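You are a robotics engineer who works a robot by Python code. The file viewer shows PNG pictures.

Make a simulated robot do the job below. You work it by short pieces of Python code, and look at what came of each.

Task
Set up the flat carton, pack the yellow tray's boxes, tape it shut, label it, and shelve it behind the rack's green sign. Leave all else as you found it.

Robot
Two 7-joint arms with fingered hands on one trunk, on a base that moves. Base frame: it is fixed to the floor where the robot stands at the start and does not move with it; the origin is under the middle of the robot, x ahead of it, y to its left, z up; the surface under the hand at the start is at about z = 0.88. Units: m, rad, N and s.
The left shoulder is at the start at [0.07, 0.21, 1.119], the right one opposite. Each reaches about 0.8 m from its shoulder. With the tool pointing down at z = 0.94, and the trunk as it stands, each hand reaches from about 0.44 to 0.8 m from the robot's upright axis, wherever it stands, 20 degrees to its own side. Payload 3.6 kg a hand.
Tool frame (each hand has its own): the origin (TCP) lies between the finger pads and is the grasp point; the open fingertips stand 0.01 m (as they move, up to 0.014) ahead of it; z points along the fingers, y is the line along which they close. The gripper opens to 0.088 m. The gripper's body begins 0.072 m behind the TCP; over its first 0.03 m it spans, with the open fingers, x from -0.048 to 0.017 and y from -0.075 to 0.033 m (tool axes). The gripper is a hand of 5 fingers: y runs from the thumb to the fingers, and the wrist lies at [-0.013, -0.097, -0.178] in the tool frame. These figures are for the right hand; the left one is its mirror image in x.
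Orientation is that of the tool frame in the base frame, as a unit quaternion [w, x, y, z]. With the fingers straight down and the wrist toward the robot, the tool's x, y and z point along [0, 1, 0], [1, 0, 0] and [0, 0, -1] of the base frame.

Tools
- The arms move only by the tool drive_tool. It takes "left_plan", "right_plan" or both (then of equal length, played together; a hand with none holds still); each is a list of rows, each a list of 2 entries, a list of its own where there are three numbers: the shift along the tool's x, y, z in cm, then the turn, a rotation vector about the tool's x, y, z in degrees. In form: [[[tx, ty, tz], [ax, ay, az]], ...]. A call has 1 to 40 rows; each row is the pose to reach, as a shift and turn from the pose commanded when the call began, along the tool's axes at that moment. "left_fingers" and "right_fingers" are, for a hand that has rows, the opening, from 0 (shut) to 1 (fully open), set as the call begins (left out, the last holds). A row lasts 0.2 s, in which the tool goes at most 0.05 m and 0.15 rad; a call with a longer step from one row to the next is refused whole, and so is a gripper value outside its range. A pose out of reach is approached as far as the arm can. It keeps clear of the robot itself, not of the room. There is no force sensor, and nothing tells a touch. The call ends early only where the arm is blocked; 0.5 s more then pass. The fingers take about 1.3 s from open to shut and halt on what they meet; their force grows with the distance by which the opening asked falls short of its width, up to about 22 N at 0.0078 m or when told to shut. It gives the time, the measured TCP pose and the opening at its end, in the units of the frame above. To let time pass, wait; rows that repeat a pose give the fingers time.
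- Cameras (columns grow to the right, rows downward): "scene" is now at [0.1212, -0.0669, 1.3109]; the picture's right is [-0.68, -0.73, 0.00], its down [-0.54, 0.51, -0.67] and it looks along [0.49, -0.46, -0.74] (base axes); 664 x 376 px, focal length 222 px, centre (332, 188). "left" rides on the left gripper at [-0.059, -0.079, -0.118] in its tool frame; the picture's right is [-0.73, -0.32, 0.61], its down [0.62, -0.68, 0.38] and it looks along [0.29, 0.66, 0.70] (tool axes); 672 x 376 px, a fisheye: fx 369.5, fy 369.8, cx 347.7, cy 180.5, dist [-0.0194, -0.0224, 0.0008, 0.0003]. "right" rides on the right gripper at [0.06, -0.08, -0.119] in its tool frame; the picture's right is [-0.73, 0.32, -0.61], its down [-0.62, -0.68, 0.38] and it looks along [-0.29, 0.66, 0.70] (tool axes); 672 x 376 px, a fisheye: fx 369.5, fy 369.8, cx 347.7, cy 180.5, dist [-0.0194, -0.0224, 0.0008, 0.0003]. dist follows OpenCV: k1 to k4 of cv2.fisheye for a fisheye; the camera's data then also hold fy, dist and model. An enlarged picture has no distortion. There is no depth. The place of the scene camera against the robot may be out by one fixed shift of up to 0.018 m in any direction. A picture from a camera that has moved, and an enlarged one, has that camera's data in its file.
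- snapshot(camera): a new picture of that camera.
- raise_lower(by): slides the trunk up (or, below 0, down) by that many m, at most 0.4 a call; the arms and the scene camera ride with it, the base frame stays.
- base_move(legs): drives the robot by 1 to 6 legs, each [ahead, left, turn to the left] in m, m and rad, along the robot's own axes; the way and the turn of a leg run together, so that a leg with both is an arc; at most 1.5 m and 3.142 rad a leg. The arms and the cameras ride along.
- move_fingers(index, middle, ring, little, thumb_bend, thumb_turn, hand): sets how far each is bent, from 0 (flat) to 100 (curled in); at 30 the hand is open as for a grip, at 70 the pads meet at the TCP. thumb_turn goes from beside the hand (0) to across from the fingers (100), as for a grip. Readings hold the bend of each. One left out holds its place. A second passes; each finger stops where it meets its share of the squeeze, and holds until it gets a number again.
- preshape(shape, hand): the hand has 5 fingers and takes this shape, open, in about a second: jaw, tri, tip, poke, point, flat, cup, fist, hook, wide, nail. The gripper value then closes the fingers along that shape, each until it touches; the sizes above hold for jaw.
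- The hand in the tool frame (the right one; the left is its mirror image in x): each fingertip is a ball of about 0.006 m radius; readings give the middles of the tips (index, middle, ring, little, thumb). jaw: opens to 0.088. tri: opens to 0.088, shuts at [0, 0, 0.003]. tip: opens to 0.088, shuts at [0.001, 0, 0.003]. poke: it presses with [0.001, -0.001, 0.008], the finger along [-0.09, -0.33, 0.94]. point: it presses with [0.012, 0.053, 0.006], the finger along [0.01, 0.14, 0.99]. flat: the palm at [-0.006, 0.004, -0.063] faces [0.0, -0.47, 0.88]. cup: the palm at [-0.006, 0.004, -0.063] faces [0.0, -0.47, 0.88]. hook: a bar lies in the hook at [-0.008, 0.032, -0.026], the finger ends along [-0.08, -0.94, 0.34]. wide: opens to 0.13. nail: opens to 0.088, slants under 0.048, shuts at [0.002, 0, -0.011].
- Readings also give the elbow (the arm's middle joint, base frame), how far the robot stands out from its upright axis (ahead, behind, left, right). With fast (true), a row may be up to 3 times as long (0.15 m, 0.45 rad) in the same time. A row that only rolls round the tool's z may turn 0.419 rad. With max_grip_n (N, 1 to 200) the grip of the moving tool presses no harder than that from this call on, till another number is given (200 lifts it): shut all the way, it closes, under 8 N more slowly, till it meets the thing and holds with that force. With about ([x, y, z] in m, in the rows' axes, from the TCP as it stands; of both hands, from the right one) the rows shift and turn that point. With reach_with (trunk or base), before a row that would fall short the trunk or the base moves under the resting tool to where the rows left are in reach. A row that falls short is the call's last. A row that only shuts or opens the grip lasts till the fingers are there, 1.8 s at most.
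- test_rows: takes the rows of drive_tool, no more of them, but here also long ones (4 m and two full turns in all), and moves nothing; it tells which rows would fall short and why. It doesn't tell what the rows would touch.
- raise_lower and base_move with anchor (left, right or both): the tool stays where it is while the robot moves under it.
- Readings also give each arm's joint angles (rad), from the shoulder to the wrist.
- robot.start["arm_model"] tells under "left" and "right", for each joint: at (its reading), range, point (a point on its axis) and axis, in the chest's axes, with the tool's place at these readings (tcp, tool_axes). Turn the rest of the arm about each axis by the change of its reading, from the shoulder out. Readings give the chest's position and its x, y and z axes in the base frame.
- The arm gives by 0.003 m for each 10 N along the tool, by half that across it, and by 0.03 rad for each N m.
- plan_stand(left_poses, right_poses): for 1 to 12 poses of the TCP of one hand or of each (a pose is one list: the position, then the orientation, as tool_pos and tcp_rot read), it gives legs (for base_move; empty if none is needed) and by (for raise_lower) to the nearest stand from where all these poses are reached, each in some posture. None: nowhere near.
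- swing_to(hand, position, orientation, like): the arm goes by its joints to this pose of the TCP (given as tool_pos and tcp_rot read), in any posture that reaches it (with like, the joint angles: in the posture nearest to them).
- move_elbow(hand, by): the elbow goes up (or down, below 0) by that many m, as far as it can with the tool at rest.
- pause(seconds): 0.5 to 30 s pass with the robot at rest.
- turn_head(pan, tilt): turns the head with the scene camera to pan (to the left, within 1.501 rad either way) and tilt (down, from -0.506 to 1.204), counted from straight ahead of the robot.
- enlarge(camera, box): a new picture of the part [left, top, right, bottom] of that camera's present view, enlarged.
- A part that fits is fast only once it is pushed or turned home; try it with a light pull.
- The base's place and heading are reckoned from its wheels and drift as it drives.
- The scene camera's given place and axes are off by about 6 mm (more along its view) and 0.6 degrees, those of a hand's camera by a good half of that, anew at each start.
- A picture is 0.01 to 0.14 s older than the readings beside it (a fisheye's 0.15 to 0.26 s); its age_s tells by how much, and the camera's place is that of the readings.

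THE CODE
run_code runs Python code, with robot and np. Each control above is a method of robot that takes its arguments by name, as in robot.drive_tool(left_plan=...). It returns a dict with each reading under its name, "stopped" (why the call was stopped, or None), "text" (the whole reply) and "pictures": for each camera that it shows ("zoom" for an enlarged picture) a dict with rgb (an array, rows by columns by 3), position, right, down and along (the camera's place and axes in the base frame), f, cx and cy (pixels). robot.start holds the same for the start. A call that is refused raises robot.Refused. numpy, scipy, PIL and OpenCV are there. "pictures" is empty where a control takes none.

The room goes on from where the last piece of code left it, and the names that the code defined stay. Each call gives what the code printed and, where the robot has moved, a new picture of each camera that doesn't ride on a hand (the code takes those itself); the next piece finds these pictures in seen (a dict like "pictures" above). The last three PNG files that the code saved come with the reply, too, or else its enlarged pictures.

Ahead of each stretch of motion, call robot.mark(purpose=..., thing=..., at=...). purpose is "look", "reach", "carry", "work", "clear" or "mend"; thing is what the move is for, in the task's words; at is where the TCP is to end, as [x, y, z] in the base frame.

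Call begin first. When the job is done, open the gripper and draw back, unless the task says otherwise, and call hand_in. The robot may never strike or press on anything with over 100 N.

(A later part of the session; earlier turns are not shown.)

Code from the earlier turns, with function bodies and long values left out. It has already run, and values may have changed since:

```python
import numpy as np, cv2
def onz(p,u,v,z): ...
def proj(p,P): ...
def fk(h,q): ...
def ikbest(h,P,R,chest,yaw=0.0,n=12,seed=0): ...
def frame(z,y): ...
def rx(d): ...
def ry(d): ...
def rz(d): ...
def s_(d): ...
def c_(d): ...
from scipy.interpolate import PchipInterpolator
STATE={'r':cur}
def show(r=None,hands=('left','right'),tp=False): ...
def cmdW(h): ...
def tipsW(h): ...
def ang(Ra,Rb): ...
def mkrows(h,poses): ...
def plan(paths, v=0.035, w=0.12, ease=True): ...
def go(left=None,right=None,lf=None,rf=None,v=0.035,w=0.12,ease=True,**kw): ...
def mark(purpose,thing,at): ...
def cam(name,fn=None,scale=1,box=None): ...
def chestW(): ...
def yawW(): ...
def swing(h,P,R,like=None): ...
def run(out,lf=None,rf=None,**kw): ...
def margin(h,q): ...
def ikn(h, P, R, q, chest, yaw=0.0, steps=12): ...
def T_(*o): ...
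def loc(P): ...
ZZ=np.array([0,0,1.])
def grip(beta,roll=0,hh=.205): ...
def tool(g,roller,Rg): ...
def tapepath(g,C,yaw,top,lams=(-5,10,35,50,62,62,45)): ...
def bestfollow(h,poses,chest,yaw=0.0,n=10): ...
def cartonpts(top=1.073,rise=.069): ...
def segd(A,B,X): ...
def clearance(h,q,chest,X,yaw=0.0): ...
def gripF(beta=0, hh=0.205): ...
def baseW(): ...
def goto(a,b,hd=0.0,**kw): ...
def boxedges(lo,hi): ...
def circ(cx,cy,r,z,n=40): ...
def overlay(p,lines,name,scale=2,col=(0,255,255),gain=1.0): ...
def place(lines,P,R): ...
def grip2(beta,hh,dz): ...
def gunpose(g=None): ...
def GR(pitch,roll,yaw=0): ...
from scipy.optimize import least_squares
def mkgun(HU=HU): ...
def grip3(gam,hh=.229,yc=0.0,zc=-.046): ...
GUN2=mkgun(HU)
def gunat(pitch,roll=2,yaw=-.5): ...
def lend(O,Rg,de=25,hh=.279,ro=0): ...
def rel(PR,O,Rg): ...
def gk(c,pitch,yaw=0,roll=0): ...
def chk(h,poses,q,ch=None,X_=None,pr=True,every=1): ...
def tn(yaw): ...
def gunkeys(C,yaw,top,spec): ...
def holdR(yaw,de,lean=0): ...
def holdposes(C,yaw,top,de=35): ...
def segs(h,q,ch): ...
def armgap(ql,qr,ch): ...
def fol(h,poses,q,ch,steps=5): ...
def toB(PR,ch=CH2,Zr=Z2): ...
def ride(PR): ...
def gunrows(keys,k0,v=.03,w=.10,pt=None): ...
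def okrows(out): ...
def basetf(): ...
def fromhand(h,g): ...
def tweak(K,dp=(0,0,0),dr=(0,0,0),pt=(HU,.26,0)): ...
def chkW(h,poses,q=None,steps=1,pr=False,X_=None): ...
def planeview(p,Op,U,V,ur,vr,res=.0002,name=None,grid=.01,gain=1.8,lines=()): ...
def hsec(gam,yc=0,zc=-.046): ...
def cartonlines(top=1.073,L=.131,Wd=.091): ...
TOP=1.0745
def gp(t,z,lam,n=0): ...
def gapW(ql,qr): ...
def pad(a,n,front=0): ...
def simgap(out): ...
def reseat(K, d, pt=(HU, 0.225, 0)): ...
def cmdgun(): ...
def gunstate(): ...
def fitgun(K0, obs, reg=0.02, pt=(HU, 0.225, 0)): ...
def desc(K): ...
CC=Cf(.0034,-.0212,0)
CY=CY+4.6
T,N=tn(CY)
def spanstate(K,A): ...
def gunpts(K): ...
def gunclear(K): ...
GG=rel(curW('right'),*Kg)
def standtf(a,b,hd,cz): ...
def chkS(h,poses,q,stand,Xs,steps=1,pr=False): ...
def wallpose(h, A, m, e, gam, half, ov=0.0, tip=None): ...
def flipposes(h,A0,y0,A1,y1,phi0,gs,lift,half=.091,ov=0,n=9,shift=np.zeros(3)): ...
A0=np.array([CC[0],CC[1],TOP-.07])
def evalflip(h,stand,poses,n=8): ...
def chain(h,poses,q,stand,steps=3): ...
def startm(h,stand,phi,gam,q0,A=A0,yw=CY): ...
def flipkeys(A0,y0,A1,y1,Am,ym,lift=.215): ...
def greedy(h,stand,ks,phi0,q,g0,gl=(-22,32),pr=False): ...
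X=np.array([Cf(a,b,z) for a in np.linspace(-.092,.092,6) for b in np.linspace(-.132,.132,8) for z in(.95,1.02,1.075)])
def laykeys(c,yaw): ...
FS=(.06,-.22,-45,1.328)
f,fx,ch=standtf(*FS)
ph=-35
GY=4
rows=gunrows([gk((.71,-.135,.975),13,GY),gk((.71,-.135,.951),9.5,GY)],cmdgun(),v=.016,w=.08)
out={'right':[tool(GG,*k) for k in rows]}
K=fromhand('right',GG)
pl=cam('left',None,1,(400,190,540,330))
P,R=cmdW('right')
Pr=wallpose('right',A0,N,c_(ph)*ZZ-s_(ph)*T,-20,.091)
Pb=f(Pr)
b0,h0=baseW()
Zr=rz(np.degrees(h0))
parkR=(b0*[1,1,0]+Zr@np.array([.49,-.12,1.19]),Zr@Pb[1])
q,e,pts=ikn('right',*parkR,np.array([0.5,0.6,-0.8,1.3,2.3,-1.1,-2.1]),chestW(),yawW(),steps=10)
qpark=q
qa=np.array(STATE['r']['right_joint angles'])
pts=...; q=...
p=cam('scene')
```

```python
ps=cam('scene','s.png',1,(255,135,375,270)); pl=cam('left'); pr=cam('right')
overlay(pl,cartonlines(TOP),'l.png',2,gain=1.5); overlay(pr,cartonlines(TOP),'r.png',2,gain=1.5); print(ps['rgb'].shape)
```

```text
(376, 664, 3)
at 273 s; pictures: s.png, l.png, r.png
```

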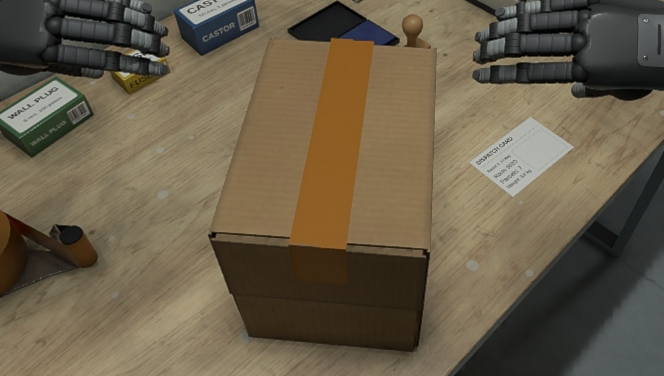

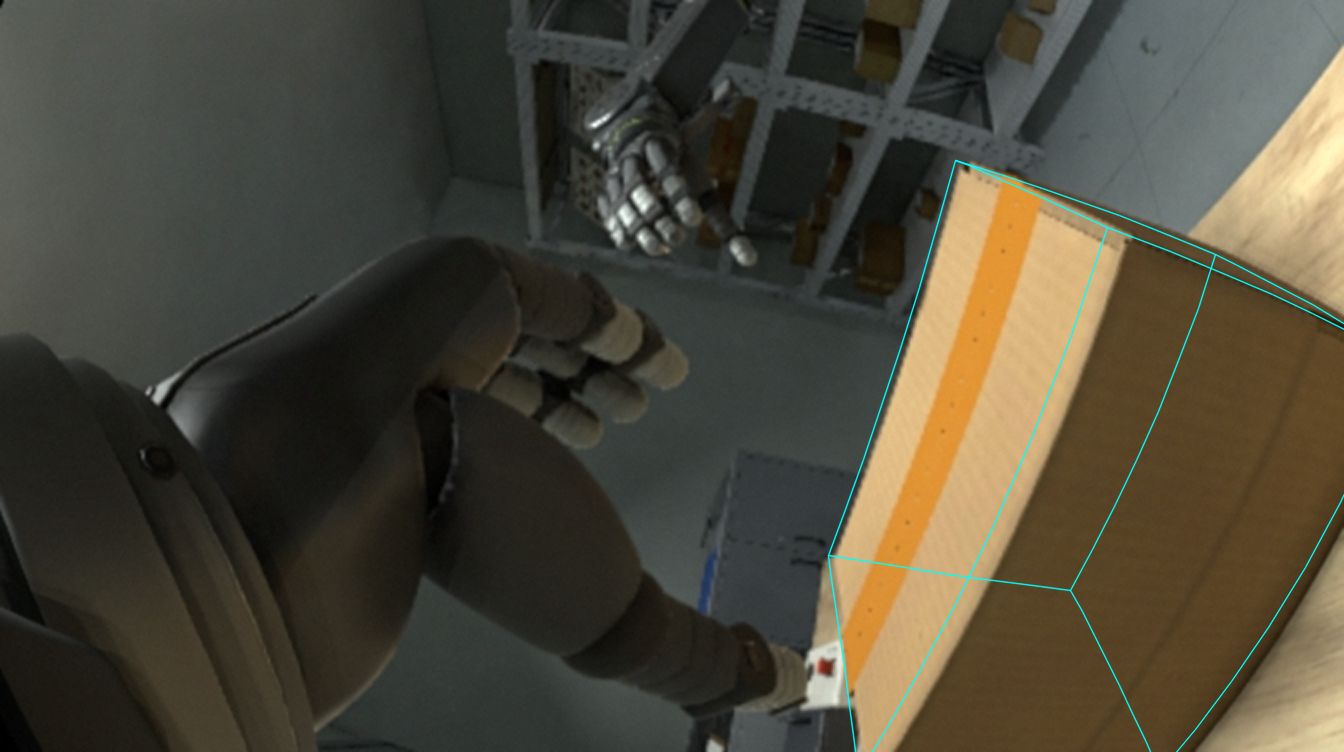

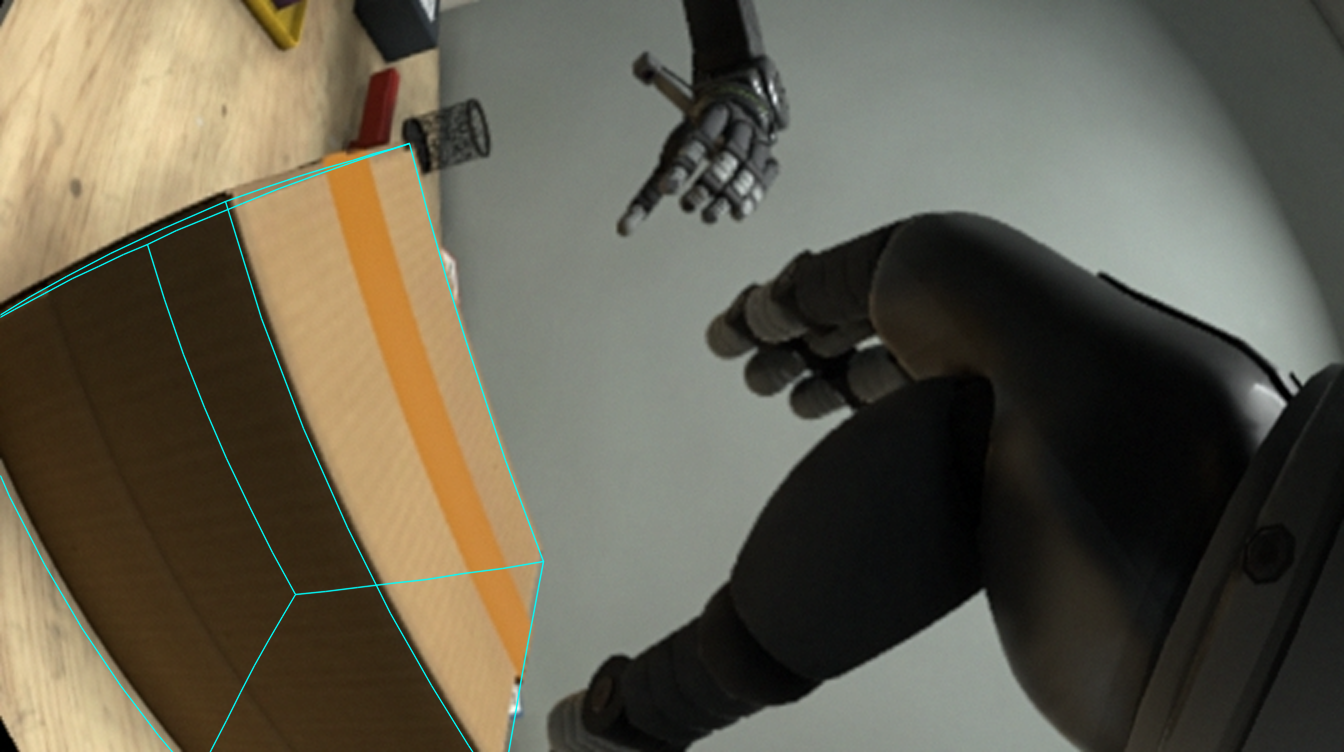

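```python
c=[onz(ps,*uv,TOP-.002) for uv in[(210,233),(431,250),(436,48),(270,39)]]
print([loc(x).round(4).tolist() for x in c])
for o in [((ps,1,(210,233)),(pl,2,(1130,240)),(pr,2,(409,146))),((ps,1,(431,250)),(pl,2,(962,165)),(pr,2,(230,192))),((ps,1,(270,39)),(pr,2,(539,560)))]:
    Xx,e=T_(*o); print(loc(Xx).round(4),np.round(e,4))
print([loc(onz(ps,*uv,.88)).round(4).tolist() for uv in[(248,337),(417,352)]])
print([loc(onz(pl,uv[0]/2,uv[1]/2,TOP-.002)).round(4).tolist() for uv in[(1130,240),(1020,578),(928,710)]],[loc(onz(pr,uv[0]/2,uv[1]/2,TOP-.002)).round(4).tolist() for uv in[(230,192),(372,580),(465,745)]])
```

```text
[[0.1009, 0.13, 1.0725], [-0.0846, 0.1299, 1.0725], [-0.0816, -0.1272, 1.0725], [0.1025, -0.1259, 1.0725]]
[0.1013 0.1298 1.0708] [0.0007 0.0006 0.0003]
[-0.0843  0.1311  1.0726] [0.001  0.0016 0.0022]
[ 0.1053 -0.1375  1.0657] [0.0022 0.0022]
[[0.098, 0.1356, 0.88], [-0.0828, 0.1361, 0.88]]
[[0.1042, 0.1305, 1.0725], [0.1206, 0.0176, 1.0725], [0.1103, -0.0598, 1.0725]] [[-0.0837, 0.1333, 1.0725], [-0.0886, -0.0052, 1.0725], [-0.09, -0.0946, 1.0725]]
at 273 s; pictures: none, as the robot has not moved
```

```python
CC=CC+.009*N+.001*T; CY=CY+.4; T,N=tn(CY); print(CC,CY)
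def downR(yaw,tilt=0,lean=0):
    # tool y along yaw; tilt>0: wrist comes up over the TCP; lean>0: wrist goes to the right
    return rz(yaw)@rx(lean)@ry(tilt)@frame([0,0,-1],[1,0,0])
R=downR(0,20,10); print(R@np.array([-.013,-.097,-.178]))
qd=np.array([.8,.3,-1.,1.2,.3,-.5,1.2])
for y1 in(45,55,65):
  for stand in[(-.04,-.1,-10,1.33),(-.08,-.12,-5,1.33),(-.03,-.12,-18,1.38)]:
    f_,fx_,ch_=standtf(*stand); t,nn=tn(y1); C=np.array([.47,-.5,0]); ms=[]
    for P,R in[(np.array([.36,.045,.91]),downR(0,20,12)),(np.array([.54,.045,.91]),downR(0,10,12)),(np.array([.36,-.08,.91]),downR(0,20,-8)),
               (C-t*.07+nn*.025+[0,0,.91],downR(y1-90,10,12)),(C+t*.045-nn*.036+[0,0,.91],downR(y1-90,20,-8)),(C+t*.045+[0,0,1.13],downR(y1-90,20,0))]:
        o=ikbest('right',*f_((P,R)),ch_,0,n=5)[0]; q,e,pts=ikn('right',*f_((P,R)),o[2],ch_,0,steps=8); ms.append(round(float(margin('right',q).min() if e<1.5e-3 else -10*e),2))
    print(y1,stand,ms)
```

```text
[ 0.4749 -0.5768  0.    ] 40.864377375778204
[-0.0303 -0.0476  0.1951]
45 (-0.04, -0.1, -10, 1.33) [-0.09, -0.33, -0.46, 0.21, 0.03, 0.2]
45 (-0.08, -0.12, -5, 1.33) [0.16, -0.46, -0.46, 0.72, 0.35, 0.23]
45 (-0.03, -0.12, -18, 1.38) [-0.12, -1.02, -0.21, 0.16, 0.41, 0.33]
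55 (-0.04, -0.1, -10, 1.33) [-0.09, -0.33, -0.46, 0.21, 0.41, 0.23]
55 (-0.08, -0.12, -5, 1.33) [0.16, -0.46, -0.46, 0.29, 0.06, 0.22]
55 (-0.03, -0.12, -18, 1.38) [-0.12, -1.02, -0.21, 0.19, 0.43, 0.33]
65 (-0.04, -0.1, -10, 1.33) [-0.09, -0.33, -0.46, 0.23, 0.44, 0.27]
65 (-0.08, -0.12, -5, 1.33) [0.16, -0.46, -0.46, 0.31, 0.45, 0.07]
65 (-0.03, -0.12, -18, 1.38) [-0.12, -1.02, -0.21, 0.23, 0.5, 0.37]
at 273 s; pictures: none, as the robot has not moved
```

```python
A0=np.array([CC[0],CC[1],TOP-.067]); Y0=CY; A1=np.array([.47,-.5,.88+.067]); Y1=55; ph=-35; HALF=.0915
Am=baseW()[0]*[1,1,0]+rz(np.degrees(baseW()[1]))@[.46,0,0]; Ym=45
TH=[0,8,25,50,75,100,125,150,170,180]; FF=[0,.2,.6,.95,1,1,1.15,1.5,1.85,2]; GS=[-18,-18,-18,-16,-8,2,12,18,22,24]
def flipstate(th,clr=.035):
    fq=float(PchipInterpolator(TH,FF)(th)); A=(A0*(1-fq)+Am*fq) if fq<=1 else (Am*(2-fq)+A1*(fq-1)); yw=(Y0*(1-fq)+Ym*fq) if fq<=1 else (Ym*(2-fq)+Y1*(fq-1))
    A=A.copy(); A[2]=.88+float(PchipInterpolator([0,20,45,80,120,150,180],[.147,.195,.215,.205,.185,.155,.092])(th))
    return A,yw,th,float(PchipInterpolator(TH,GS)(th))
def hands(A,yw,th,g,ov):
    t,nn=tn(yw); e=c_(th+ph)*ZZ-s_(th+ph)*t
    return wallpose('left',A,-nn,e,g,HALF,ov),wallpose('right',A,nn,e,g,HALF,ov)
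def fliprows(ths,ov):
    H=[hands(*flipstate(t),ov) for t in ths]; return {'left':[h[0] for h in H],'right':[h[1] for h in H]}
ths=np.linspace(0,180,28)
print([round(flipstate(t)[0][2]-.88-max(.128*c_(t)+.131*s_(t),-.067*c_(t)+.131*s_(t)),3) for t in ths])
pre=hands(A0,Y0,0,-18,-.02); con=hands(A0,Y0,0,-18,0)
ap=plan({'left':[(pre[0][0]+[0,0,.05]+.005*N,pre[0][1]),pre[0],con[0]],'right':[(pre[1][0]+[0,0,.05]-.005*N,pre[1][1]),pre[1],con[1]]},[.04,.025,.01])
fr=fliprows(ths,.004); allr={h:ap[h]+fr[h] for h in ap}
print(len(ap['left']),okrows(allr))
for h in ap: print(chkW(h,allr[h],steps=2,X_=gunpts(gk((.695,-.11,.908),0,0)))[:2], max(ang(a[1],b[1]) for a,b in zip(fr[h],fr[h][1:])))
r=robot.test_rows(**{h+'_plan':mkrows(h,allr[h][:40]) for h in allr}); print(r['text'][:600])
```

```text
[np.float64(0.019), np.float64(0.025), np.float64(0.029), np.float64(0.03), np.float64(0.03), np.float64(0.031), np.float64(0.032), np.float64(0.032), np.float64(0.033), np.float64(0.035), np.float64(0.039), np.float64(0.045), np.float64(0.054), np.float64(0.064), np.float64(0.065), np.float64(0.056), np.float64(0.048), np.float64(0.042), np.float64(0.038), np.float64(0.035), np.float64(0.033), np.float64(0.032), np.float64(0.031), np.float64(0.031), np.float64(0.031), np.float64(0.029), np.float64(0.027), np.float64(0.025)]
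38 rows: left hand would fall short: row 38 (row 38: joint 6, 7 at its end (1 is at the shoulder); short by 0.007 m and 1.955 rad; another posture of the arm reaches the last pose; with reach_with the robot looks for a place from which the rows are in reach)
10 False
(0.12, 0.027) 0.1294271163359716
(0.2, 0.365) 0.12589691182913484
left hand would fall short: row 38 (row 38: joint 6, 7 at its end (1 is at the shoulder); short by 0.007 m and 1.955 rad; another posture of the arm reaches the last pose; with reach_with the robot looks for a place from which the rows are in reach)
left fingertips at the last pose, as now bent (base frame): [[0.506, -0.456, 0.985], [0.497, -0.447, 0.976], [0.49, -0.44, 0.968], [0.492, -0.424, 0.958], [0.479, -0.407, 1.05]]
right fingertips at the last pose, as now bent (base frame): [[0.392, -0.607, 0.98], [0.384, -0.599, 0.972], [0.374, -0.594, 0.963], [0.356, -0.602, 0.954], [0.33, -0.588,
at 276 s; pictures: scene
```

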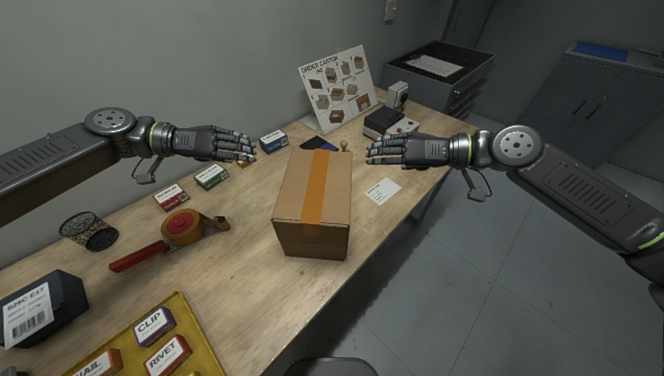

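```python
p=cam('scene',None,1,(100,190,240,280))
Kp=gk((.695,-.11,.908),0,0); overlay(p,place(GUN2,*Kp),'s.png',2); PG=p
chkW('left',allr['left'][::2],steps=4,pr=True,X_=gunpts(Kp))
```

```text
l [ 0.91  1.1  -0.92  1.62  2.5  -1.08 -1.98] 0.33 elb [ 0.54 -0.03  1.24] [0.285, 0.264, 0.253, 0.22]
   l [ 0.81  0.91 -0.86  1.33  2.43 -1.19 -2.14] 0.22 elb [ 0.54 -0.07  1.2 ] [0.25, 0.19, 0.181, 0.141]
   l [ 0.83  0.8  -0.97  1.08  2.48 -1.24 -2.34] 0.17 elb [ 0.53 -0.11  1.18] [0.237, 0.13, 0.123, 0.079]
   l [ 0.8   0.7  -0.98  0.91  2.48 -1.29 -2.46] 0.13 elb [ 0.52 -0.13  1.17] [0.224, 0.08, 0.075, 0.028]
   l [ 0.75  0.67 -0.9   0.95  2.4  -1.26 -2.42] 0.15 elb [ 0.51 -0.13  1.16] [0.219, 0.076, 0.076, 0.027]
   l [ 0.76  0.71 -0.9   1.06  2.4  -1.21 -2.35] 0.2 elb [ 0.52 -0.12  1.16] [0.224, 0.095, 0.096, 0.046]
   l [ 0.76  0.85 -0.95  1.35  2.4  -1.11 -1.99] 0.3 elb [ 0.53 -0.09  1.18] [0.236, 0.135, 0.136, 0.106]
   l [ 0.73  0.9  -0.92  1.51  2.36 -1.09 -1.66] 0.32 elb [ 0.53 -0.07  1.19] [0.241, 0.158, 0.159, 0.152]
   l [ 0.75  0.94 -0.97  1.58  2.4  -1.09 -1.43] 0.32 elb [ 0.53 -0.06  1.19] [0.246, 0.165, 0.17, 0.183]
   l [ 0.76  0.93 -1.    1.56  2.47 -1.13 -1.26] 0.29 elb [ 0.53 -0.06  1.19] [0.245, 0.155, 0.162, 0.194]
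   l [ 0.68  0.89 -0.94  1.51  2.51 -1.18 -1.1 ] 0.24 elb [ 0.52 -0.07  1.18] [0.235, 0.131, 0.14, 0.192]
   l [ 0.55  0.83 -0.79  1.48  2.5  -1.21 -0.9 ] 0.2 elb [ 0.5  -0.07  1.15] [0.224, 0.106, 0.116, 0.189]
   l [ 0.41  0.78 -0.65  1.5   2.47 -1.2  -0.68] 0.22 elb [ 0.48 -0.06  1.13] [0.221, 0.088, 0.098, 0.189]
   l [ 0.26  0.74 -0.5   1.56  2.42 -1.14 -0.43] 0.27 elb [ 0.46 -0.04  1.11] [0.226, 0.083, 0.093, 0.192]
   l [ 0.15  0.76 -0.43  1.65  2.4  -1.02 -0.2 ] 0.4 elb [ 0.45 -0.02  1.11] [0.236, 0.092, 0.1, 0.197]
   l [ 0.04  0.75 -0.32  1.72  2.29 -0.95  0.09] 0.46 elb [ 0.43 -0.01  1.1 ] [0.248, 0.102, 0.108, 0.198]
   l [-0.02  0.79 -0.28  1.76  2.24 -0.88  0.36] 0.53 elb [0.43 0.01 1.11] [0.257, 0.106, 0.107, 0.193]
   l [-0.05  0.83 -0.26  1.77  2.17 -0.84  0.63] 0.57 elb [0.43 0.02 1.11] [0.262, 0.105, 0.095, 0.178]
   l [-0.02  0.89 -0.32  1.72  2.16 -0.81  0.85] 0.61 elb [0.44 0.03 1.13] [0.262, 0.094, 0.072, 0.153]
at 278 s; pictures: s.png
```

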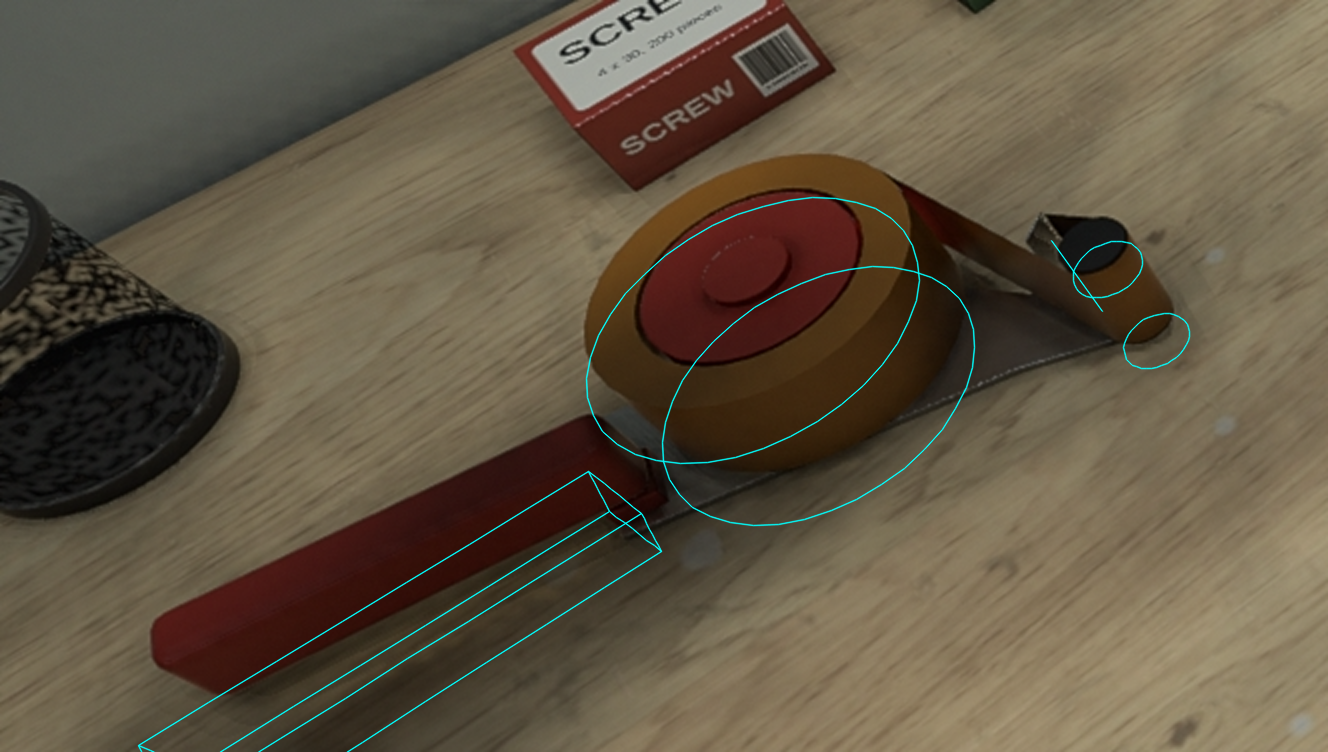

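```python
con=hands(A0,Y0,0,-18,0.001)
ap=plan({'left':[(pre[0][0]+[0,0,.05]+.005*N,pre[0][1]),pre[0],con[0]],'right':[(pre[1][0]+[0,0,.05]-.005*N,pre[1][1]),pre[1],con[1]]},[.04,.025,.008])
mark('reach','carton',con[1][0])
run(ap,lf=1.0,rf=1.0); show()
def tiprep(A=None,yw=None):
    A=A0 if A is None else A; yw=Y0 if yw is None else yw
    for h in('left','right'): print(h,((tipsW(h)-A)@rz(yw)).round(4).tolist())
tiprep(); ps=cam('scene','s.png',2,(250,135,380,270))
```

```text
t 280.3 stopped None base [0.0469, -0.2246, -0.839] chest [ 0.0625 -0.2239  1.3289]
left W [ 0.5868 -0.4898  0.98  ] err mm [ 1.6  1.8 -0.9] deg [-0.5  0.1  0.1] w 0.086 bend [32.0, 32.0, 31.0, 31.0, 30.0, 97.0] q [0.801, 0.709, -1.04, 0.977, 2.527, -1.213, -2.468] elb [ 0.52 -0.13  1.17]
right W [ 0.3732 -0.6736  0.9814] err mm [-1.5  0.1  0.5] deg [ 0.2 -0.3  0.1] w 0.0793 bend [33.0, 32.0, 31.0, 29.0, 35.0, 97.0] q [0.531, 0.67, -0.782, 1.4, 2.194, -0.845, -2.166] elb [-0.06 -0.65  1.12]
left [[0.1009, 0.0108, -0.009], [0.1, -0.0017, -0.0013], [0.1013, -0.0104, 0.009], [0.1118, -0.0129, 0.0269], [0.1823, -0.025, -0.0515]]
right [[-0.1003, 0.0125, -0.0079], [-0.0988, -0.0005, 0.0008], [-0.0996, -0.0096, 0.0104], [-0.11, -0.0117, 0.0293], [-0.1807, -0.0238, -0.0505]]
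at 280 s; pictures: scene, s.png
```

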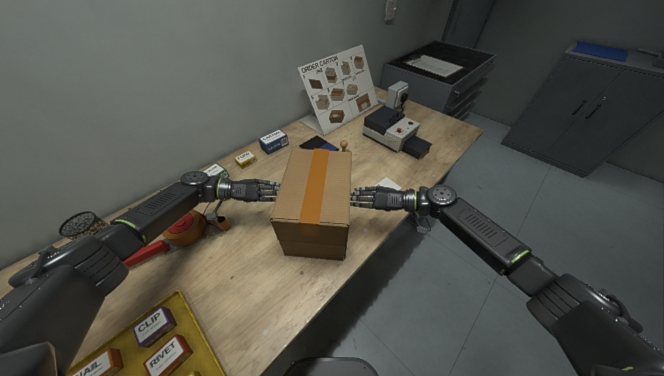

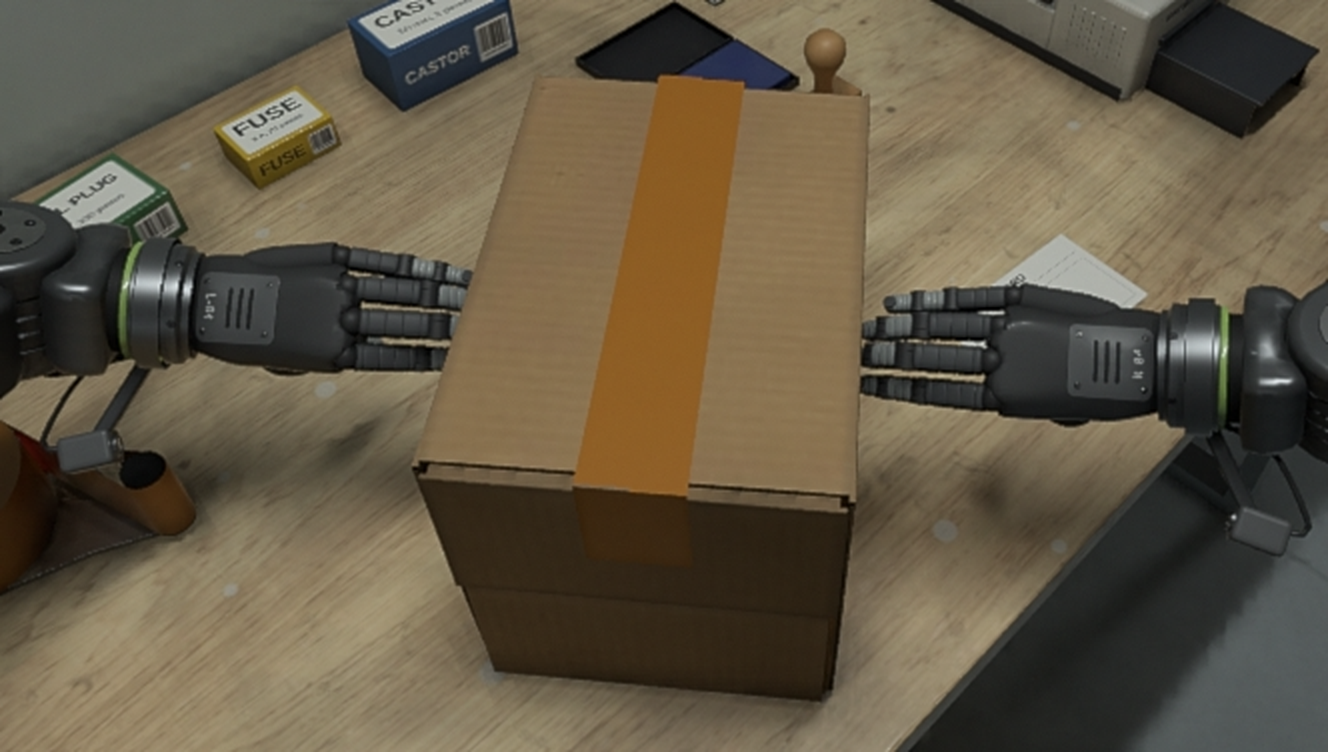

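```python
OV=.0045
mark('work','carton',hands(A1,Y1,180,24,OV)[1][0])
H=[hands(A0,Y0,0,-18,.003),hands(A0,Y0,0,-18,OV),hands(A0+[0,0,.004],Y0,0,-18,OV),hands(A0+[0,0,.012],Y0,0,-18,OV),hands(*flipstate(0),OV)]
run({'left':[h[0] for h in H],'right':[h[1] for h in H]}); show(); st=flipstate(0); tiprep(st[0],st[1])
def cartonat(A,yw,th,L=.131,Wd=.092):
    t,nn=tn(yw); u=c_(th)*ZZ-s_(th)*t; tt=c_(th)*t+s_(th)*ZZ
    return [A+E[:,:1]*nn+E[:,1:2]*tt+E[:,2:]*u for E in boxedges((-Wd,-L,-.1275),(Wd,L,.066))]
ps=cam('scene',None,1,(250,125,380,270)); overlay(ps,cartonat(*st[:3]),'s.png',2)
```

```text
t 282.2 stopped None base [0.0469, -0.2246, -0.839] chest [ 0.0641 -0.2245  1.3301]
left W [ 0.5863 -0.4884  0.9997] err mm [ 3.7  5.5 -0.7] deg [-0.4  0.3 -0.2] w 0.0879 bend [31.0, 31.0, 30.0, 31.0, 30.0, 97.0] q [0.805, 0.749, -1.026, 1.059, 2.519, -1.19, -2.416] elb [ 0.52 -0.12  1.17]
right W [ 0.3747 -0.6747  1.0005] err mm [-2.7 -3.2  0.1] deg [ 0.3 -0.4 -0.2] w 0.081 bend [33.0, 32.0, 31.0, 29.0, 35.0, 98.0] q [0.543, 0.696, -0.775, 1.452, 2.182, -0.831, -2.108] elb [-0.06 -0.65  1.13]
left [[0.1009, 0.0136, -0.0084], [0.0996, 0.0013, -0.0014], [0.1002, -0.0085, 0.0105], [0.1124, -0.0115, 0.0271], [0.1828, -0.0237, -0.0514]]
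right [[-0.1006, 0.0092, -0.0098], [-0.0981, -0.0023, -0.0009], [-0.1, -0.0105, 0.0116], [-0.1097, -0.0136, 0.0289], [-0.1803, -0.0252, -0.051]]
at 282 s; pictures: scene, s.png
```

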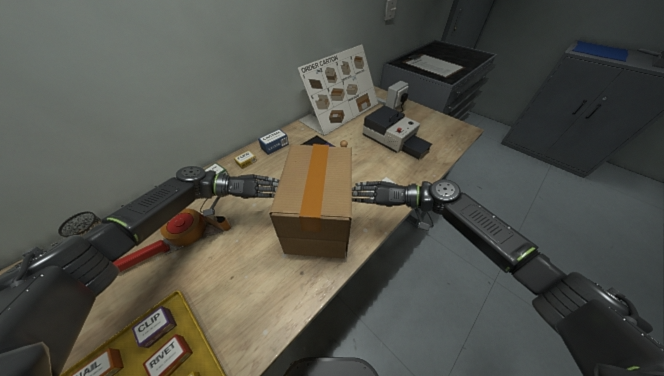

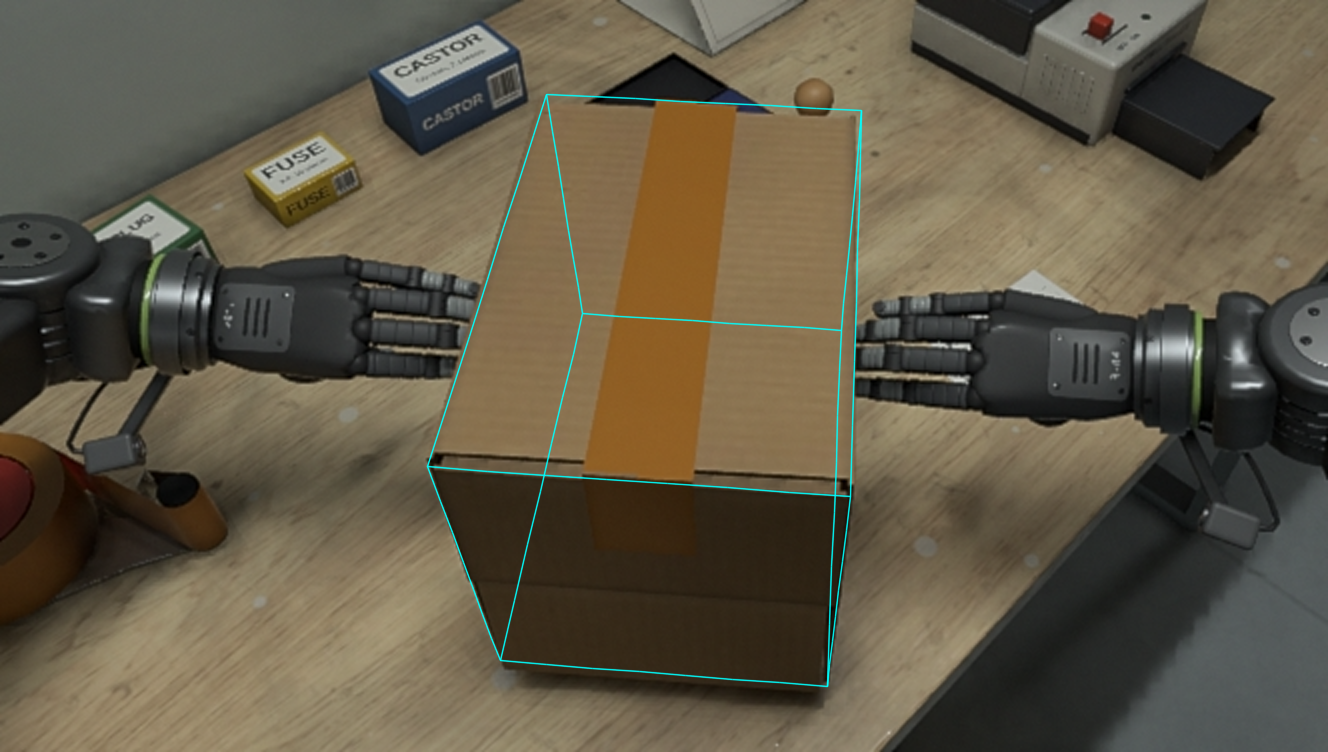

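```python
OV=.004
ths=np.r_[3,np.linspace(9,87,13),90]
run(fliprows(ths,OV)); show(); st=flipstate(90); tiprep(st[0],st[1])
ps=cam('scene',None,1,(235,110,395,290)); overlay(ps,cartonat(*st[:3]),'s.png',2)
pr=cam('right'); overlay(pr,cartonat(*st[:3]),'r.png',1.5,gain=1.5)
```

```text
t 286.7 stopped None base [0.0469, -0.2246, -0.839] chest [ 0.064  -0.2243  1.3278]
left W [ 0.4587 -0.4274  1.0655] err mm [ 7.3  3.  -1.8] deg [-0.3  0.1  1.1] w 0.0844 bend [30.0, 31.0, 30.0, 31.0, 30.0, 97.0] q [0.527, 0.874, -0.85, 1.492, 2.637, -1.148, -0.841] elb [ 0.5  -0.05  1.15]
right W [ 0.2701 -0.6157  1.0666] err mm [-1.1 -5.1 -0.7] deg [ 0.2 -0.1 -1.1] w 0.082 bend [29.0, 31.0, 30.0, 29.0, 35.0, 97.0] q [0.536, 0.888, -0.874, 1.506, 2.655, -1.126, -0.848] elb [-0.11 -0.67  1.16]
left [[0.1019, 0.0035, 0.0112], [0.1019, -0.0024, -0.004], [0.1031, -0.0124, -0.0121], [0.1181, -0.0276, -0.0173], [0.1652, 0.0649, -0.0393]]
right [[-0.0989, 0.0039, 0.0126], [-0.0988, -0.0037, -0.0023], [-0.1022, -0.0138, -0.0108], [-0.1151, -0.0285, -0.0159], [-0.1621, 0.0655, -0.0373]]
at 287 s; pictures: scene, s.png, r.png
```

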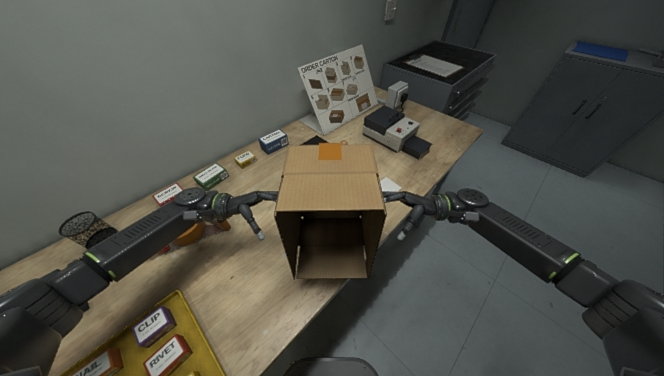

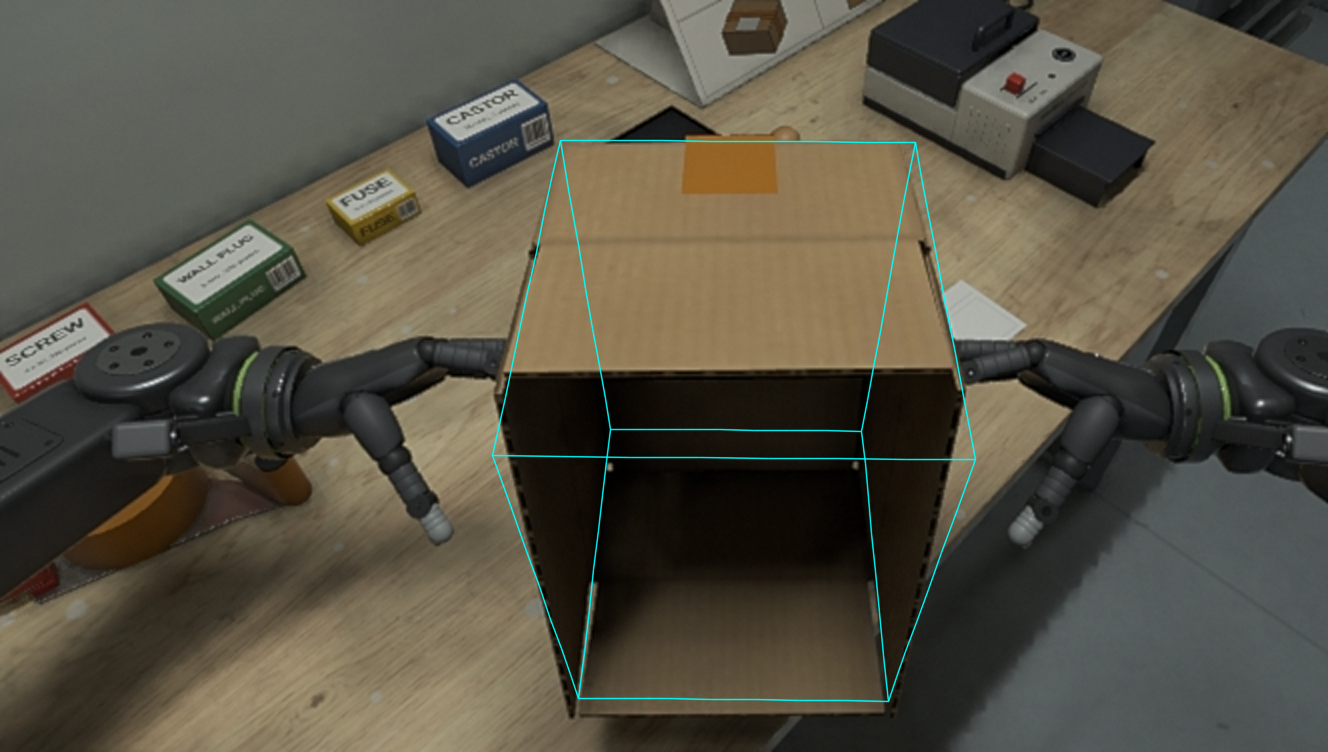

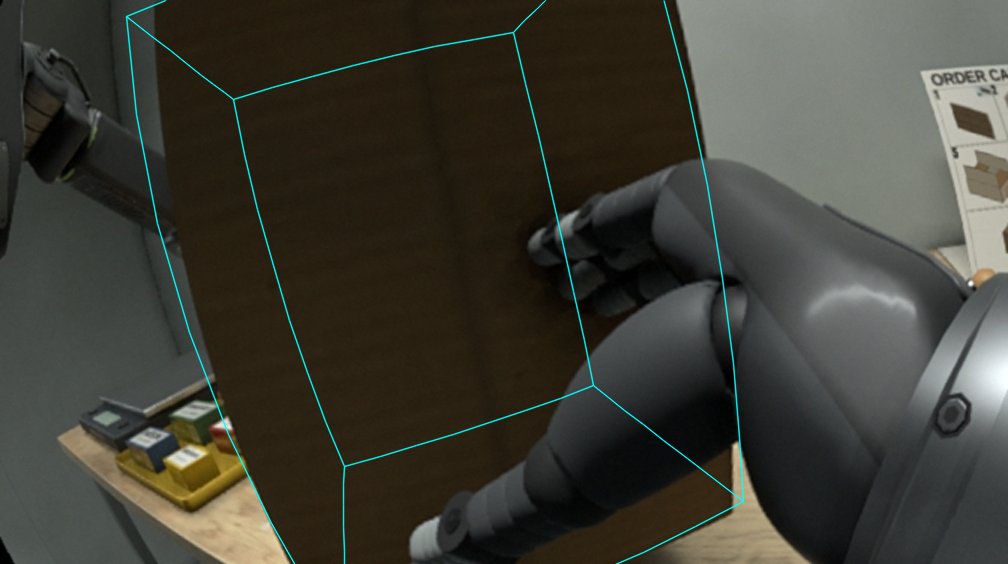

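```python
def cpt(A,yw,th,p,off=(0,0,0)):
    t,nn=tn(yw); u=c_(th)*ZZ-s_(th)*t; tt=c_(th)*t+s_(th)*ZZ; p=np.array(p)+off
    return A+p[0]*nn+p[1]*tt+p[2]*u
def fitflip(pic,obs,st,s=2):
    def g(x): return np.r_[np.concatenate([proj(pic,cpt(st[0],st[1]+x[4],st[2]+x[0],p,x[1:4]))*s-np.array(uv) for uv,p in obs]),x[1:4]*500]
    r=least_squares(g,np.zeros(5)); print('dth,off,dyaw',r.x.round(4),'res',r.fun[:-3].round(0)); return r.x
obs=[((560,143),(.092,.131,.062)),((916,145),(-.092,.131,.062)),((534,243),(.092,.131,-.036)),((927,243),(-.092,.131,-.036)),((497,392),(.093,.126,-.128)),((964,390),(-.093,.126,-.128)),((570,716),(.093,-.126,-.128)),((893,716),(-.093,-.126,-.128))]
x=fitflip(ps,obs,st)
```

```text
dth,off,dyaw [ 9.3737  0.0014 -0.0039  0.0034  0.1757] res [  5.  -1. -13.  -1.   1.   1.   4.   4.  -4.  -3.   5.   2.  -4.  -2.   3.  -0.]
at 287 s; pictures: none, as the robot has not moved
```

```python
OV=.0035
def fs2(th,thp): A,yw,_,g=flipstate(thp); return A,yw,th,g
seq=[(93,93)]+[(a,b) for a,b in zip(np.linspace(99,154,10),np.linspace(99,160,10))]+[(157,163)]
H=[hands(*fs2(*s),OV) for s in seq]
run({'left':[h[0] for h in H],'right':[h[1] for h in H]}); show(); st=fs2(*seq[-1]); tiprep(st[0],st[1]); print(st)
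ps=cam('scene',None,1,(220,110,380,290)); overlay(ps,cartonat(st[0],st[1],st[2]+9),'s.png',2,gain=1.3)
```

```text
t 290.3 stopped None base [0.0469, -0.2246, -0.839] chest [ 0.0624 -0.2237  1.3295]
left W [ 0.4914 -0.3999  1.0438] err mm [ 4.1  3.1 -1.4] deg [ 0.1 -0.5  1.1] w 0.0816 bend [30.0, 28.0, 30.0, 31.0, 33.0, 97.0] q [-0.002, 0.991, -0.456, 1.763, 2.473, -0.681, 0.346] elb [0.45 0.04 1.15]
right W [ 0.35   -0.583   1.0423] err mm [-1.5 -4.4 -2.9] deg [-0.6  0.4 -1. ] w 0.08 bend [30.0, 37.0, 30.0, 29.0, 35.0, 97.0] q [0.513, 0.782, -0.956, 1.611, 2.372, -0.686, 0.457] elb [-0.09 -0.66  1.13]
left [[0.1002, -0.0097, 0.0106], [0.1004, -0.0052, -0.003], [0.1027, 0.0041, -0.0155], [0.1189, 0.0095, -0.0259], [0.1285, 0.0759, 0.0562]]
right [[-0.1004, -0.0098, 0.0086], [-0.1003, 0.0055, 0.0008], [-0.1036, 0.0048, -0.0158], [-0.119, 0.0086, -0.0283], [-0.1277, 0.0751, 0.0554]]
(array([ 0.4473, -0.5123,  1.0126]), 52.288919596582154, 157, 20.627788590604027)
at 290 s; pictures: scene, s.png
```

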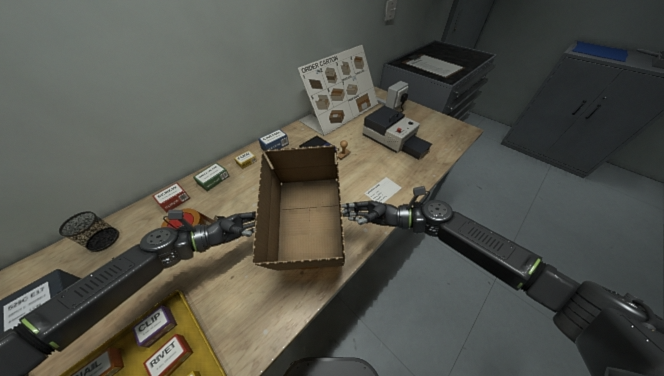

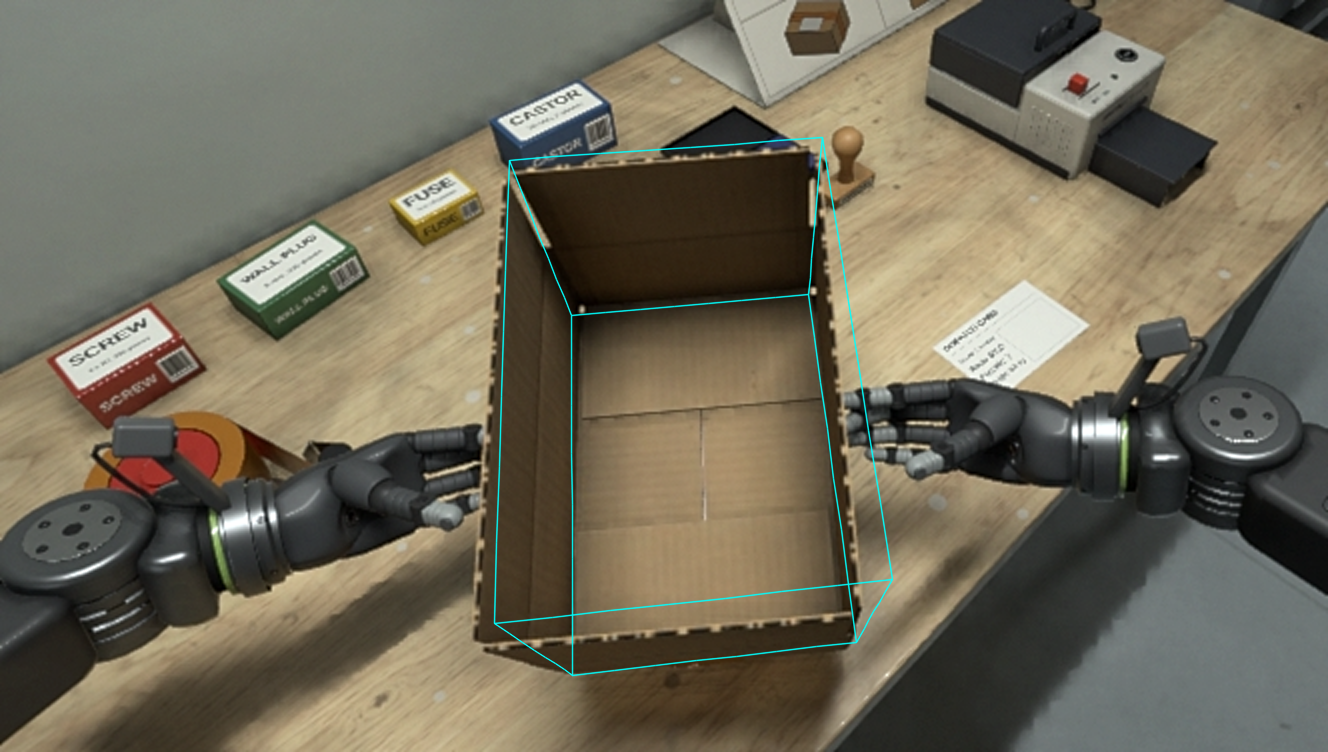

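```python
obs=[((512,172),(.091,.128,-.128)),((820,148),(-.091,.128,-.128)),((478,645),(.091,-.128,-.128)),((858,612),(-.091,-.128,-.128)),((572,675),(.092,-.131,.062)),((583,312),(.087,.126,.056)),((813,293),(-.087,.126,.056))]
x=fitflip(ps,obs,st)
overlay(ps,[np.array([cpt(st[0],st[1]+x[4],st[2]+x[0],p,x[1:4]) for p in E]) for E in boxedges((-.092,-.131,-.128),(.092,.131,.066))],'s.png',2,gain=1.3)
```

```text
dth,off,dyaw [ 5.4658  0.0032 -0.0044  0.0031 -2.6955] res [ -2.  -1.   6.   9.   1.  -5.  11.   1. -10.  -4.  -5.  -4.  -5.   3.]
at 290 s; pictures: s.png
```

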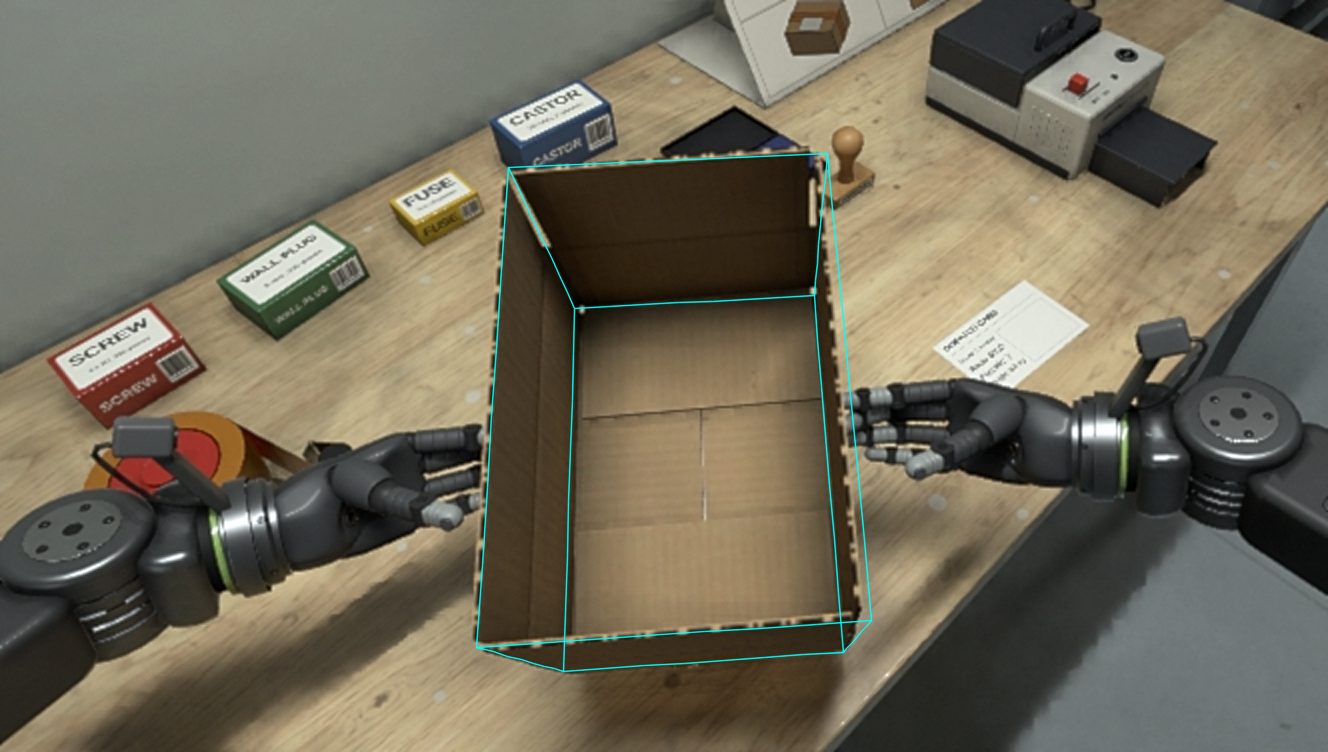

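```python
As=st[0]; Af=np.array([.47,-.5,.9485])
seq=[(As+(Af-As)*[.2,.2,.1],53,160),(As+(Af-As)*[.55,.55,.3],55,166),(As+(Af-As)*[.85,.85,.55],57,172),(As+(Af-As)*[1,1,.75],57.5,174.5),(As+(Af-As)*[1,1,.9],57.5,174.5),(Af,57.5,174.5),(Af,57.5,174.5)]
H=[hands(A,yw,th,20,OV) for A,yw,th in seq]
run({'left':[h[0] for h in H],'right':[h[1] for h in H]}); show(); tiprep(Af,57.5)
ps=cam('scene',None,1,(210,120,370,300)); overlay(ps,cartonat(Af,55,180),'s.png',2,gain=1.3)
```

```text
t 296.1 stopped None base [0.0469, -0.2246, -0.839] chest [ 0.062  -0.2234  1.3297]
left W [ 0.5134 -0.389   0.9901] err mm [3.5 4.3 0.1] deg [ 0.3 -0.3  0.7] w 0.0857 bend [31.0, 32.0, 30.0, 31.0, 30.0, 97.0] q [0.04, 0.958, -0.548, 1.588, 2.494, -0.73, 0.536] elb [0.45 0.03 1.14]
right W [ 0.3893 -0.5852  0.9888] err mm [-0.8 -3.8 -1.2] deg [-0.8  0.4 -0.7] w 0.0792 bend [30.0, 37.0, 30.0, 29.0, 35.0, 97.0] q [0.684, 0.571, -1.117, 1.201, 2.391, -0.92, 0.611] elb [-0.01 -0.65  1.13]
left [[0.101, -0.0111, 0.0101], [0.1, 0.001, 0.0038], [0.1028, 0.009, -0.0118], [0.119, 0.0171, -0.0203], [0.1304, 0.0554, 0.078]]
right [[-0.0995, -0.0128, 0.0072], [-0.0995, 0.0042, 0.0044], [-0.1027, 0.0084, -0.0116], [-0.118, 0.0156, -0.0226], [-0.128, 0.0539, 0.0771]]
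at 296 s; pictures: scene, s.png
```

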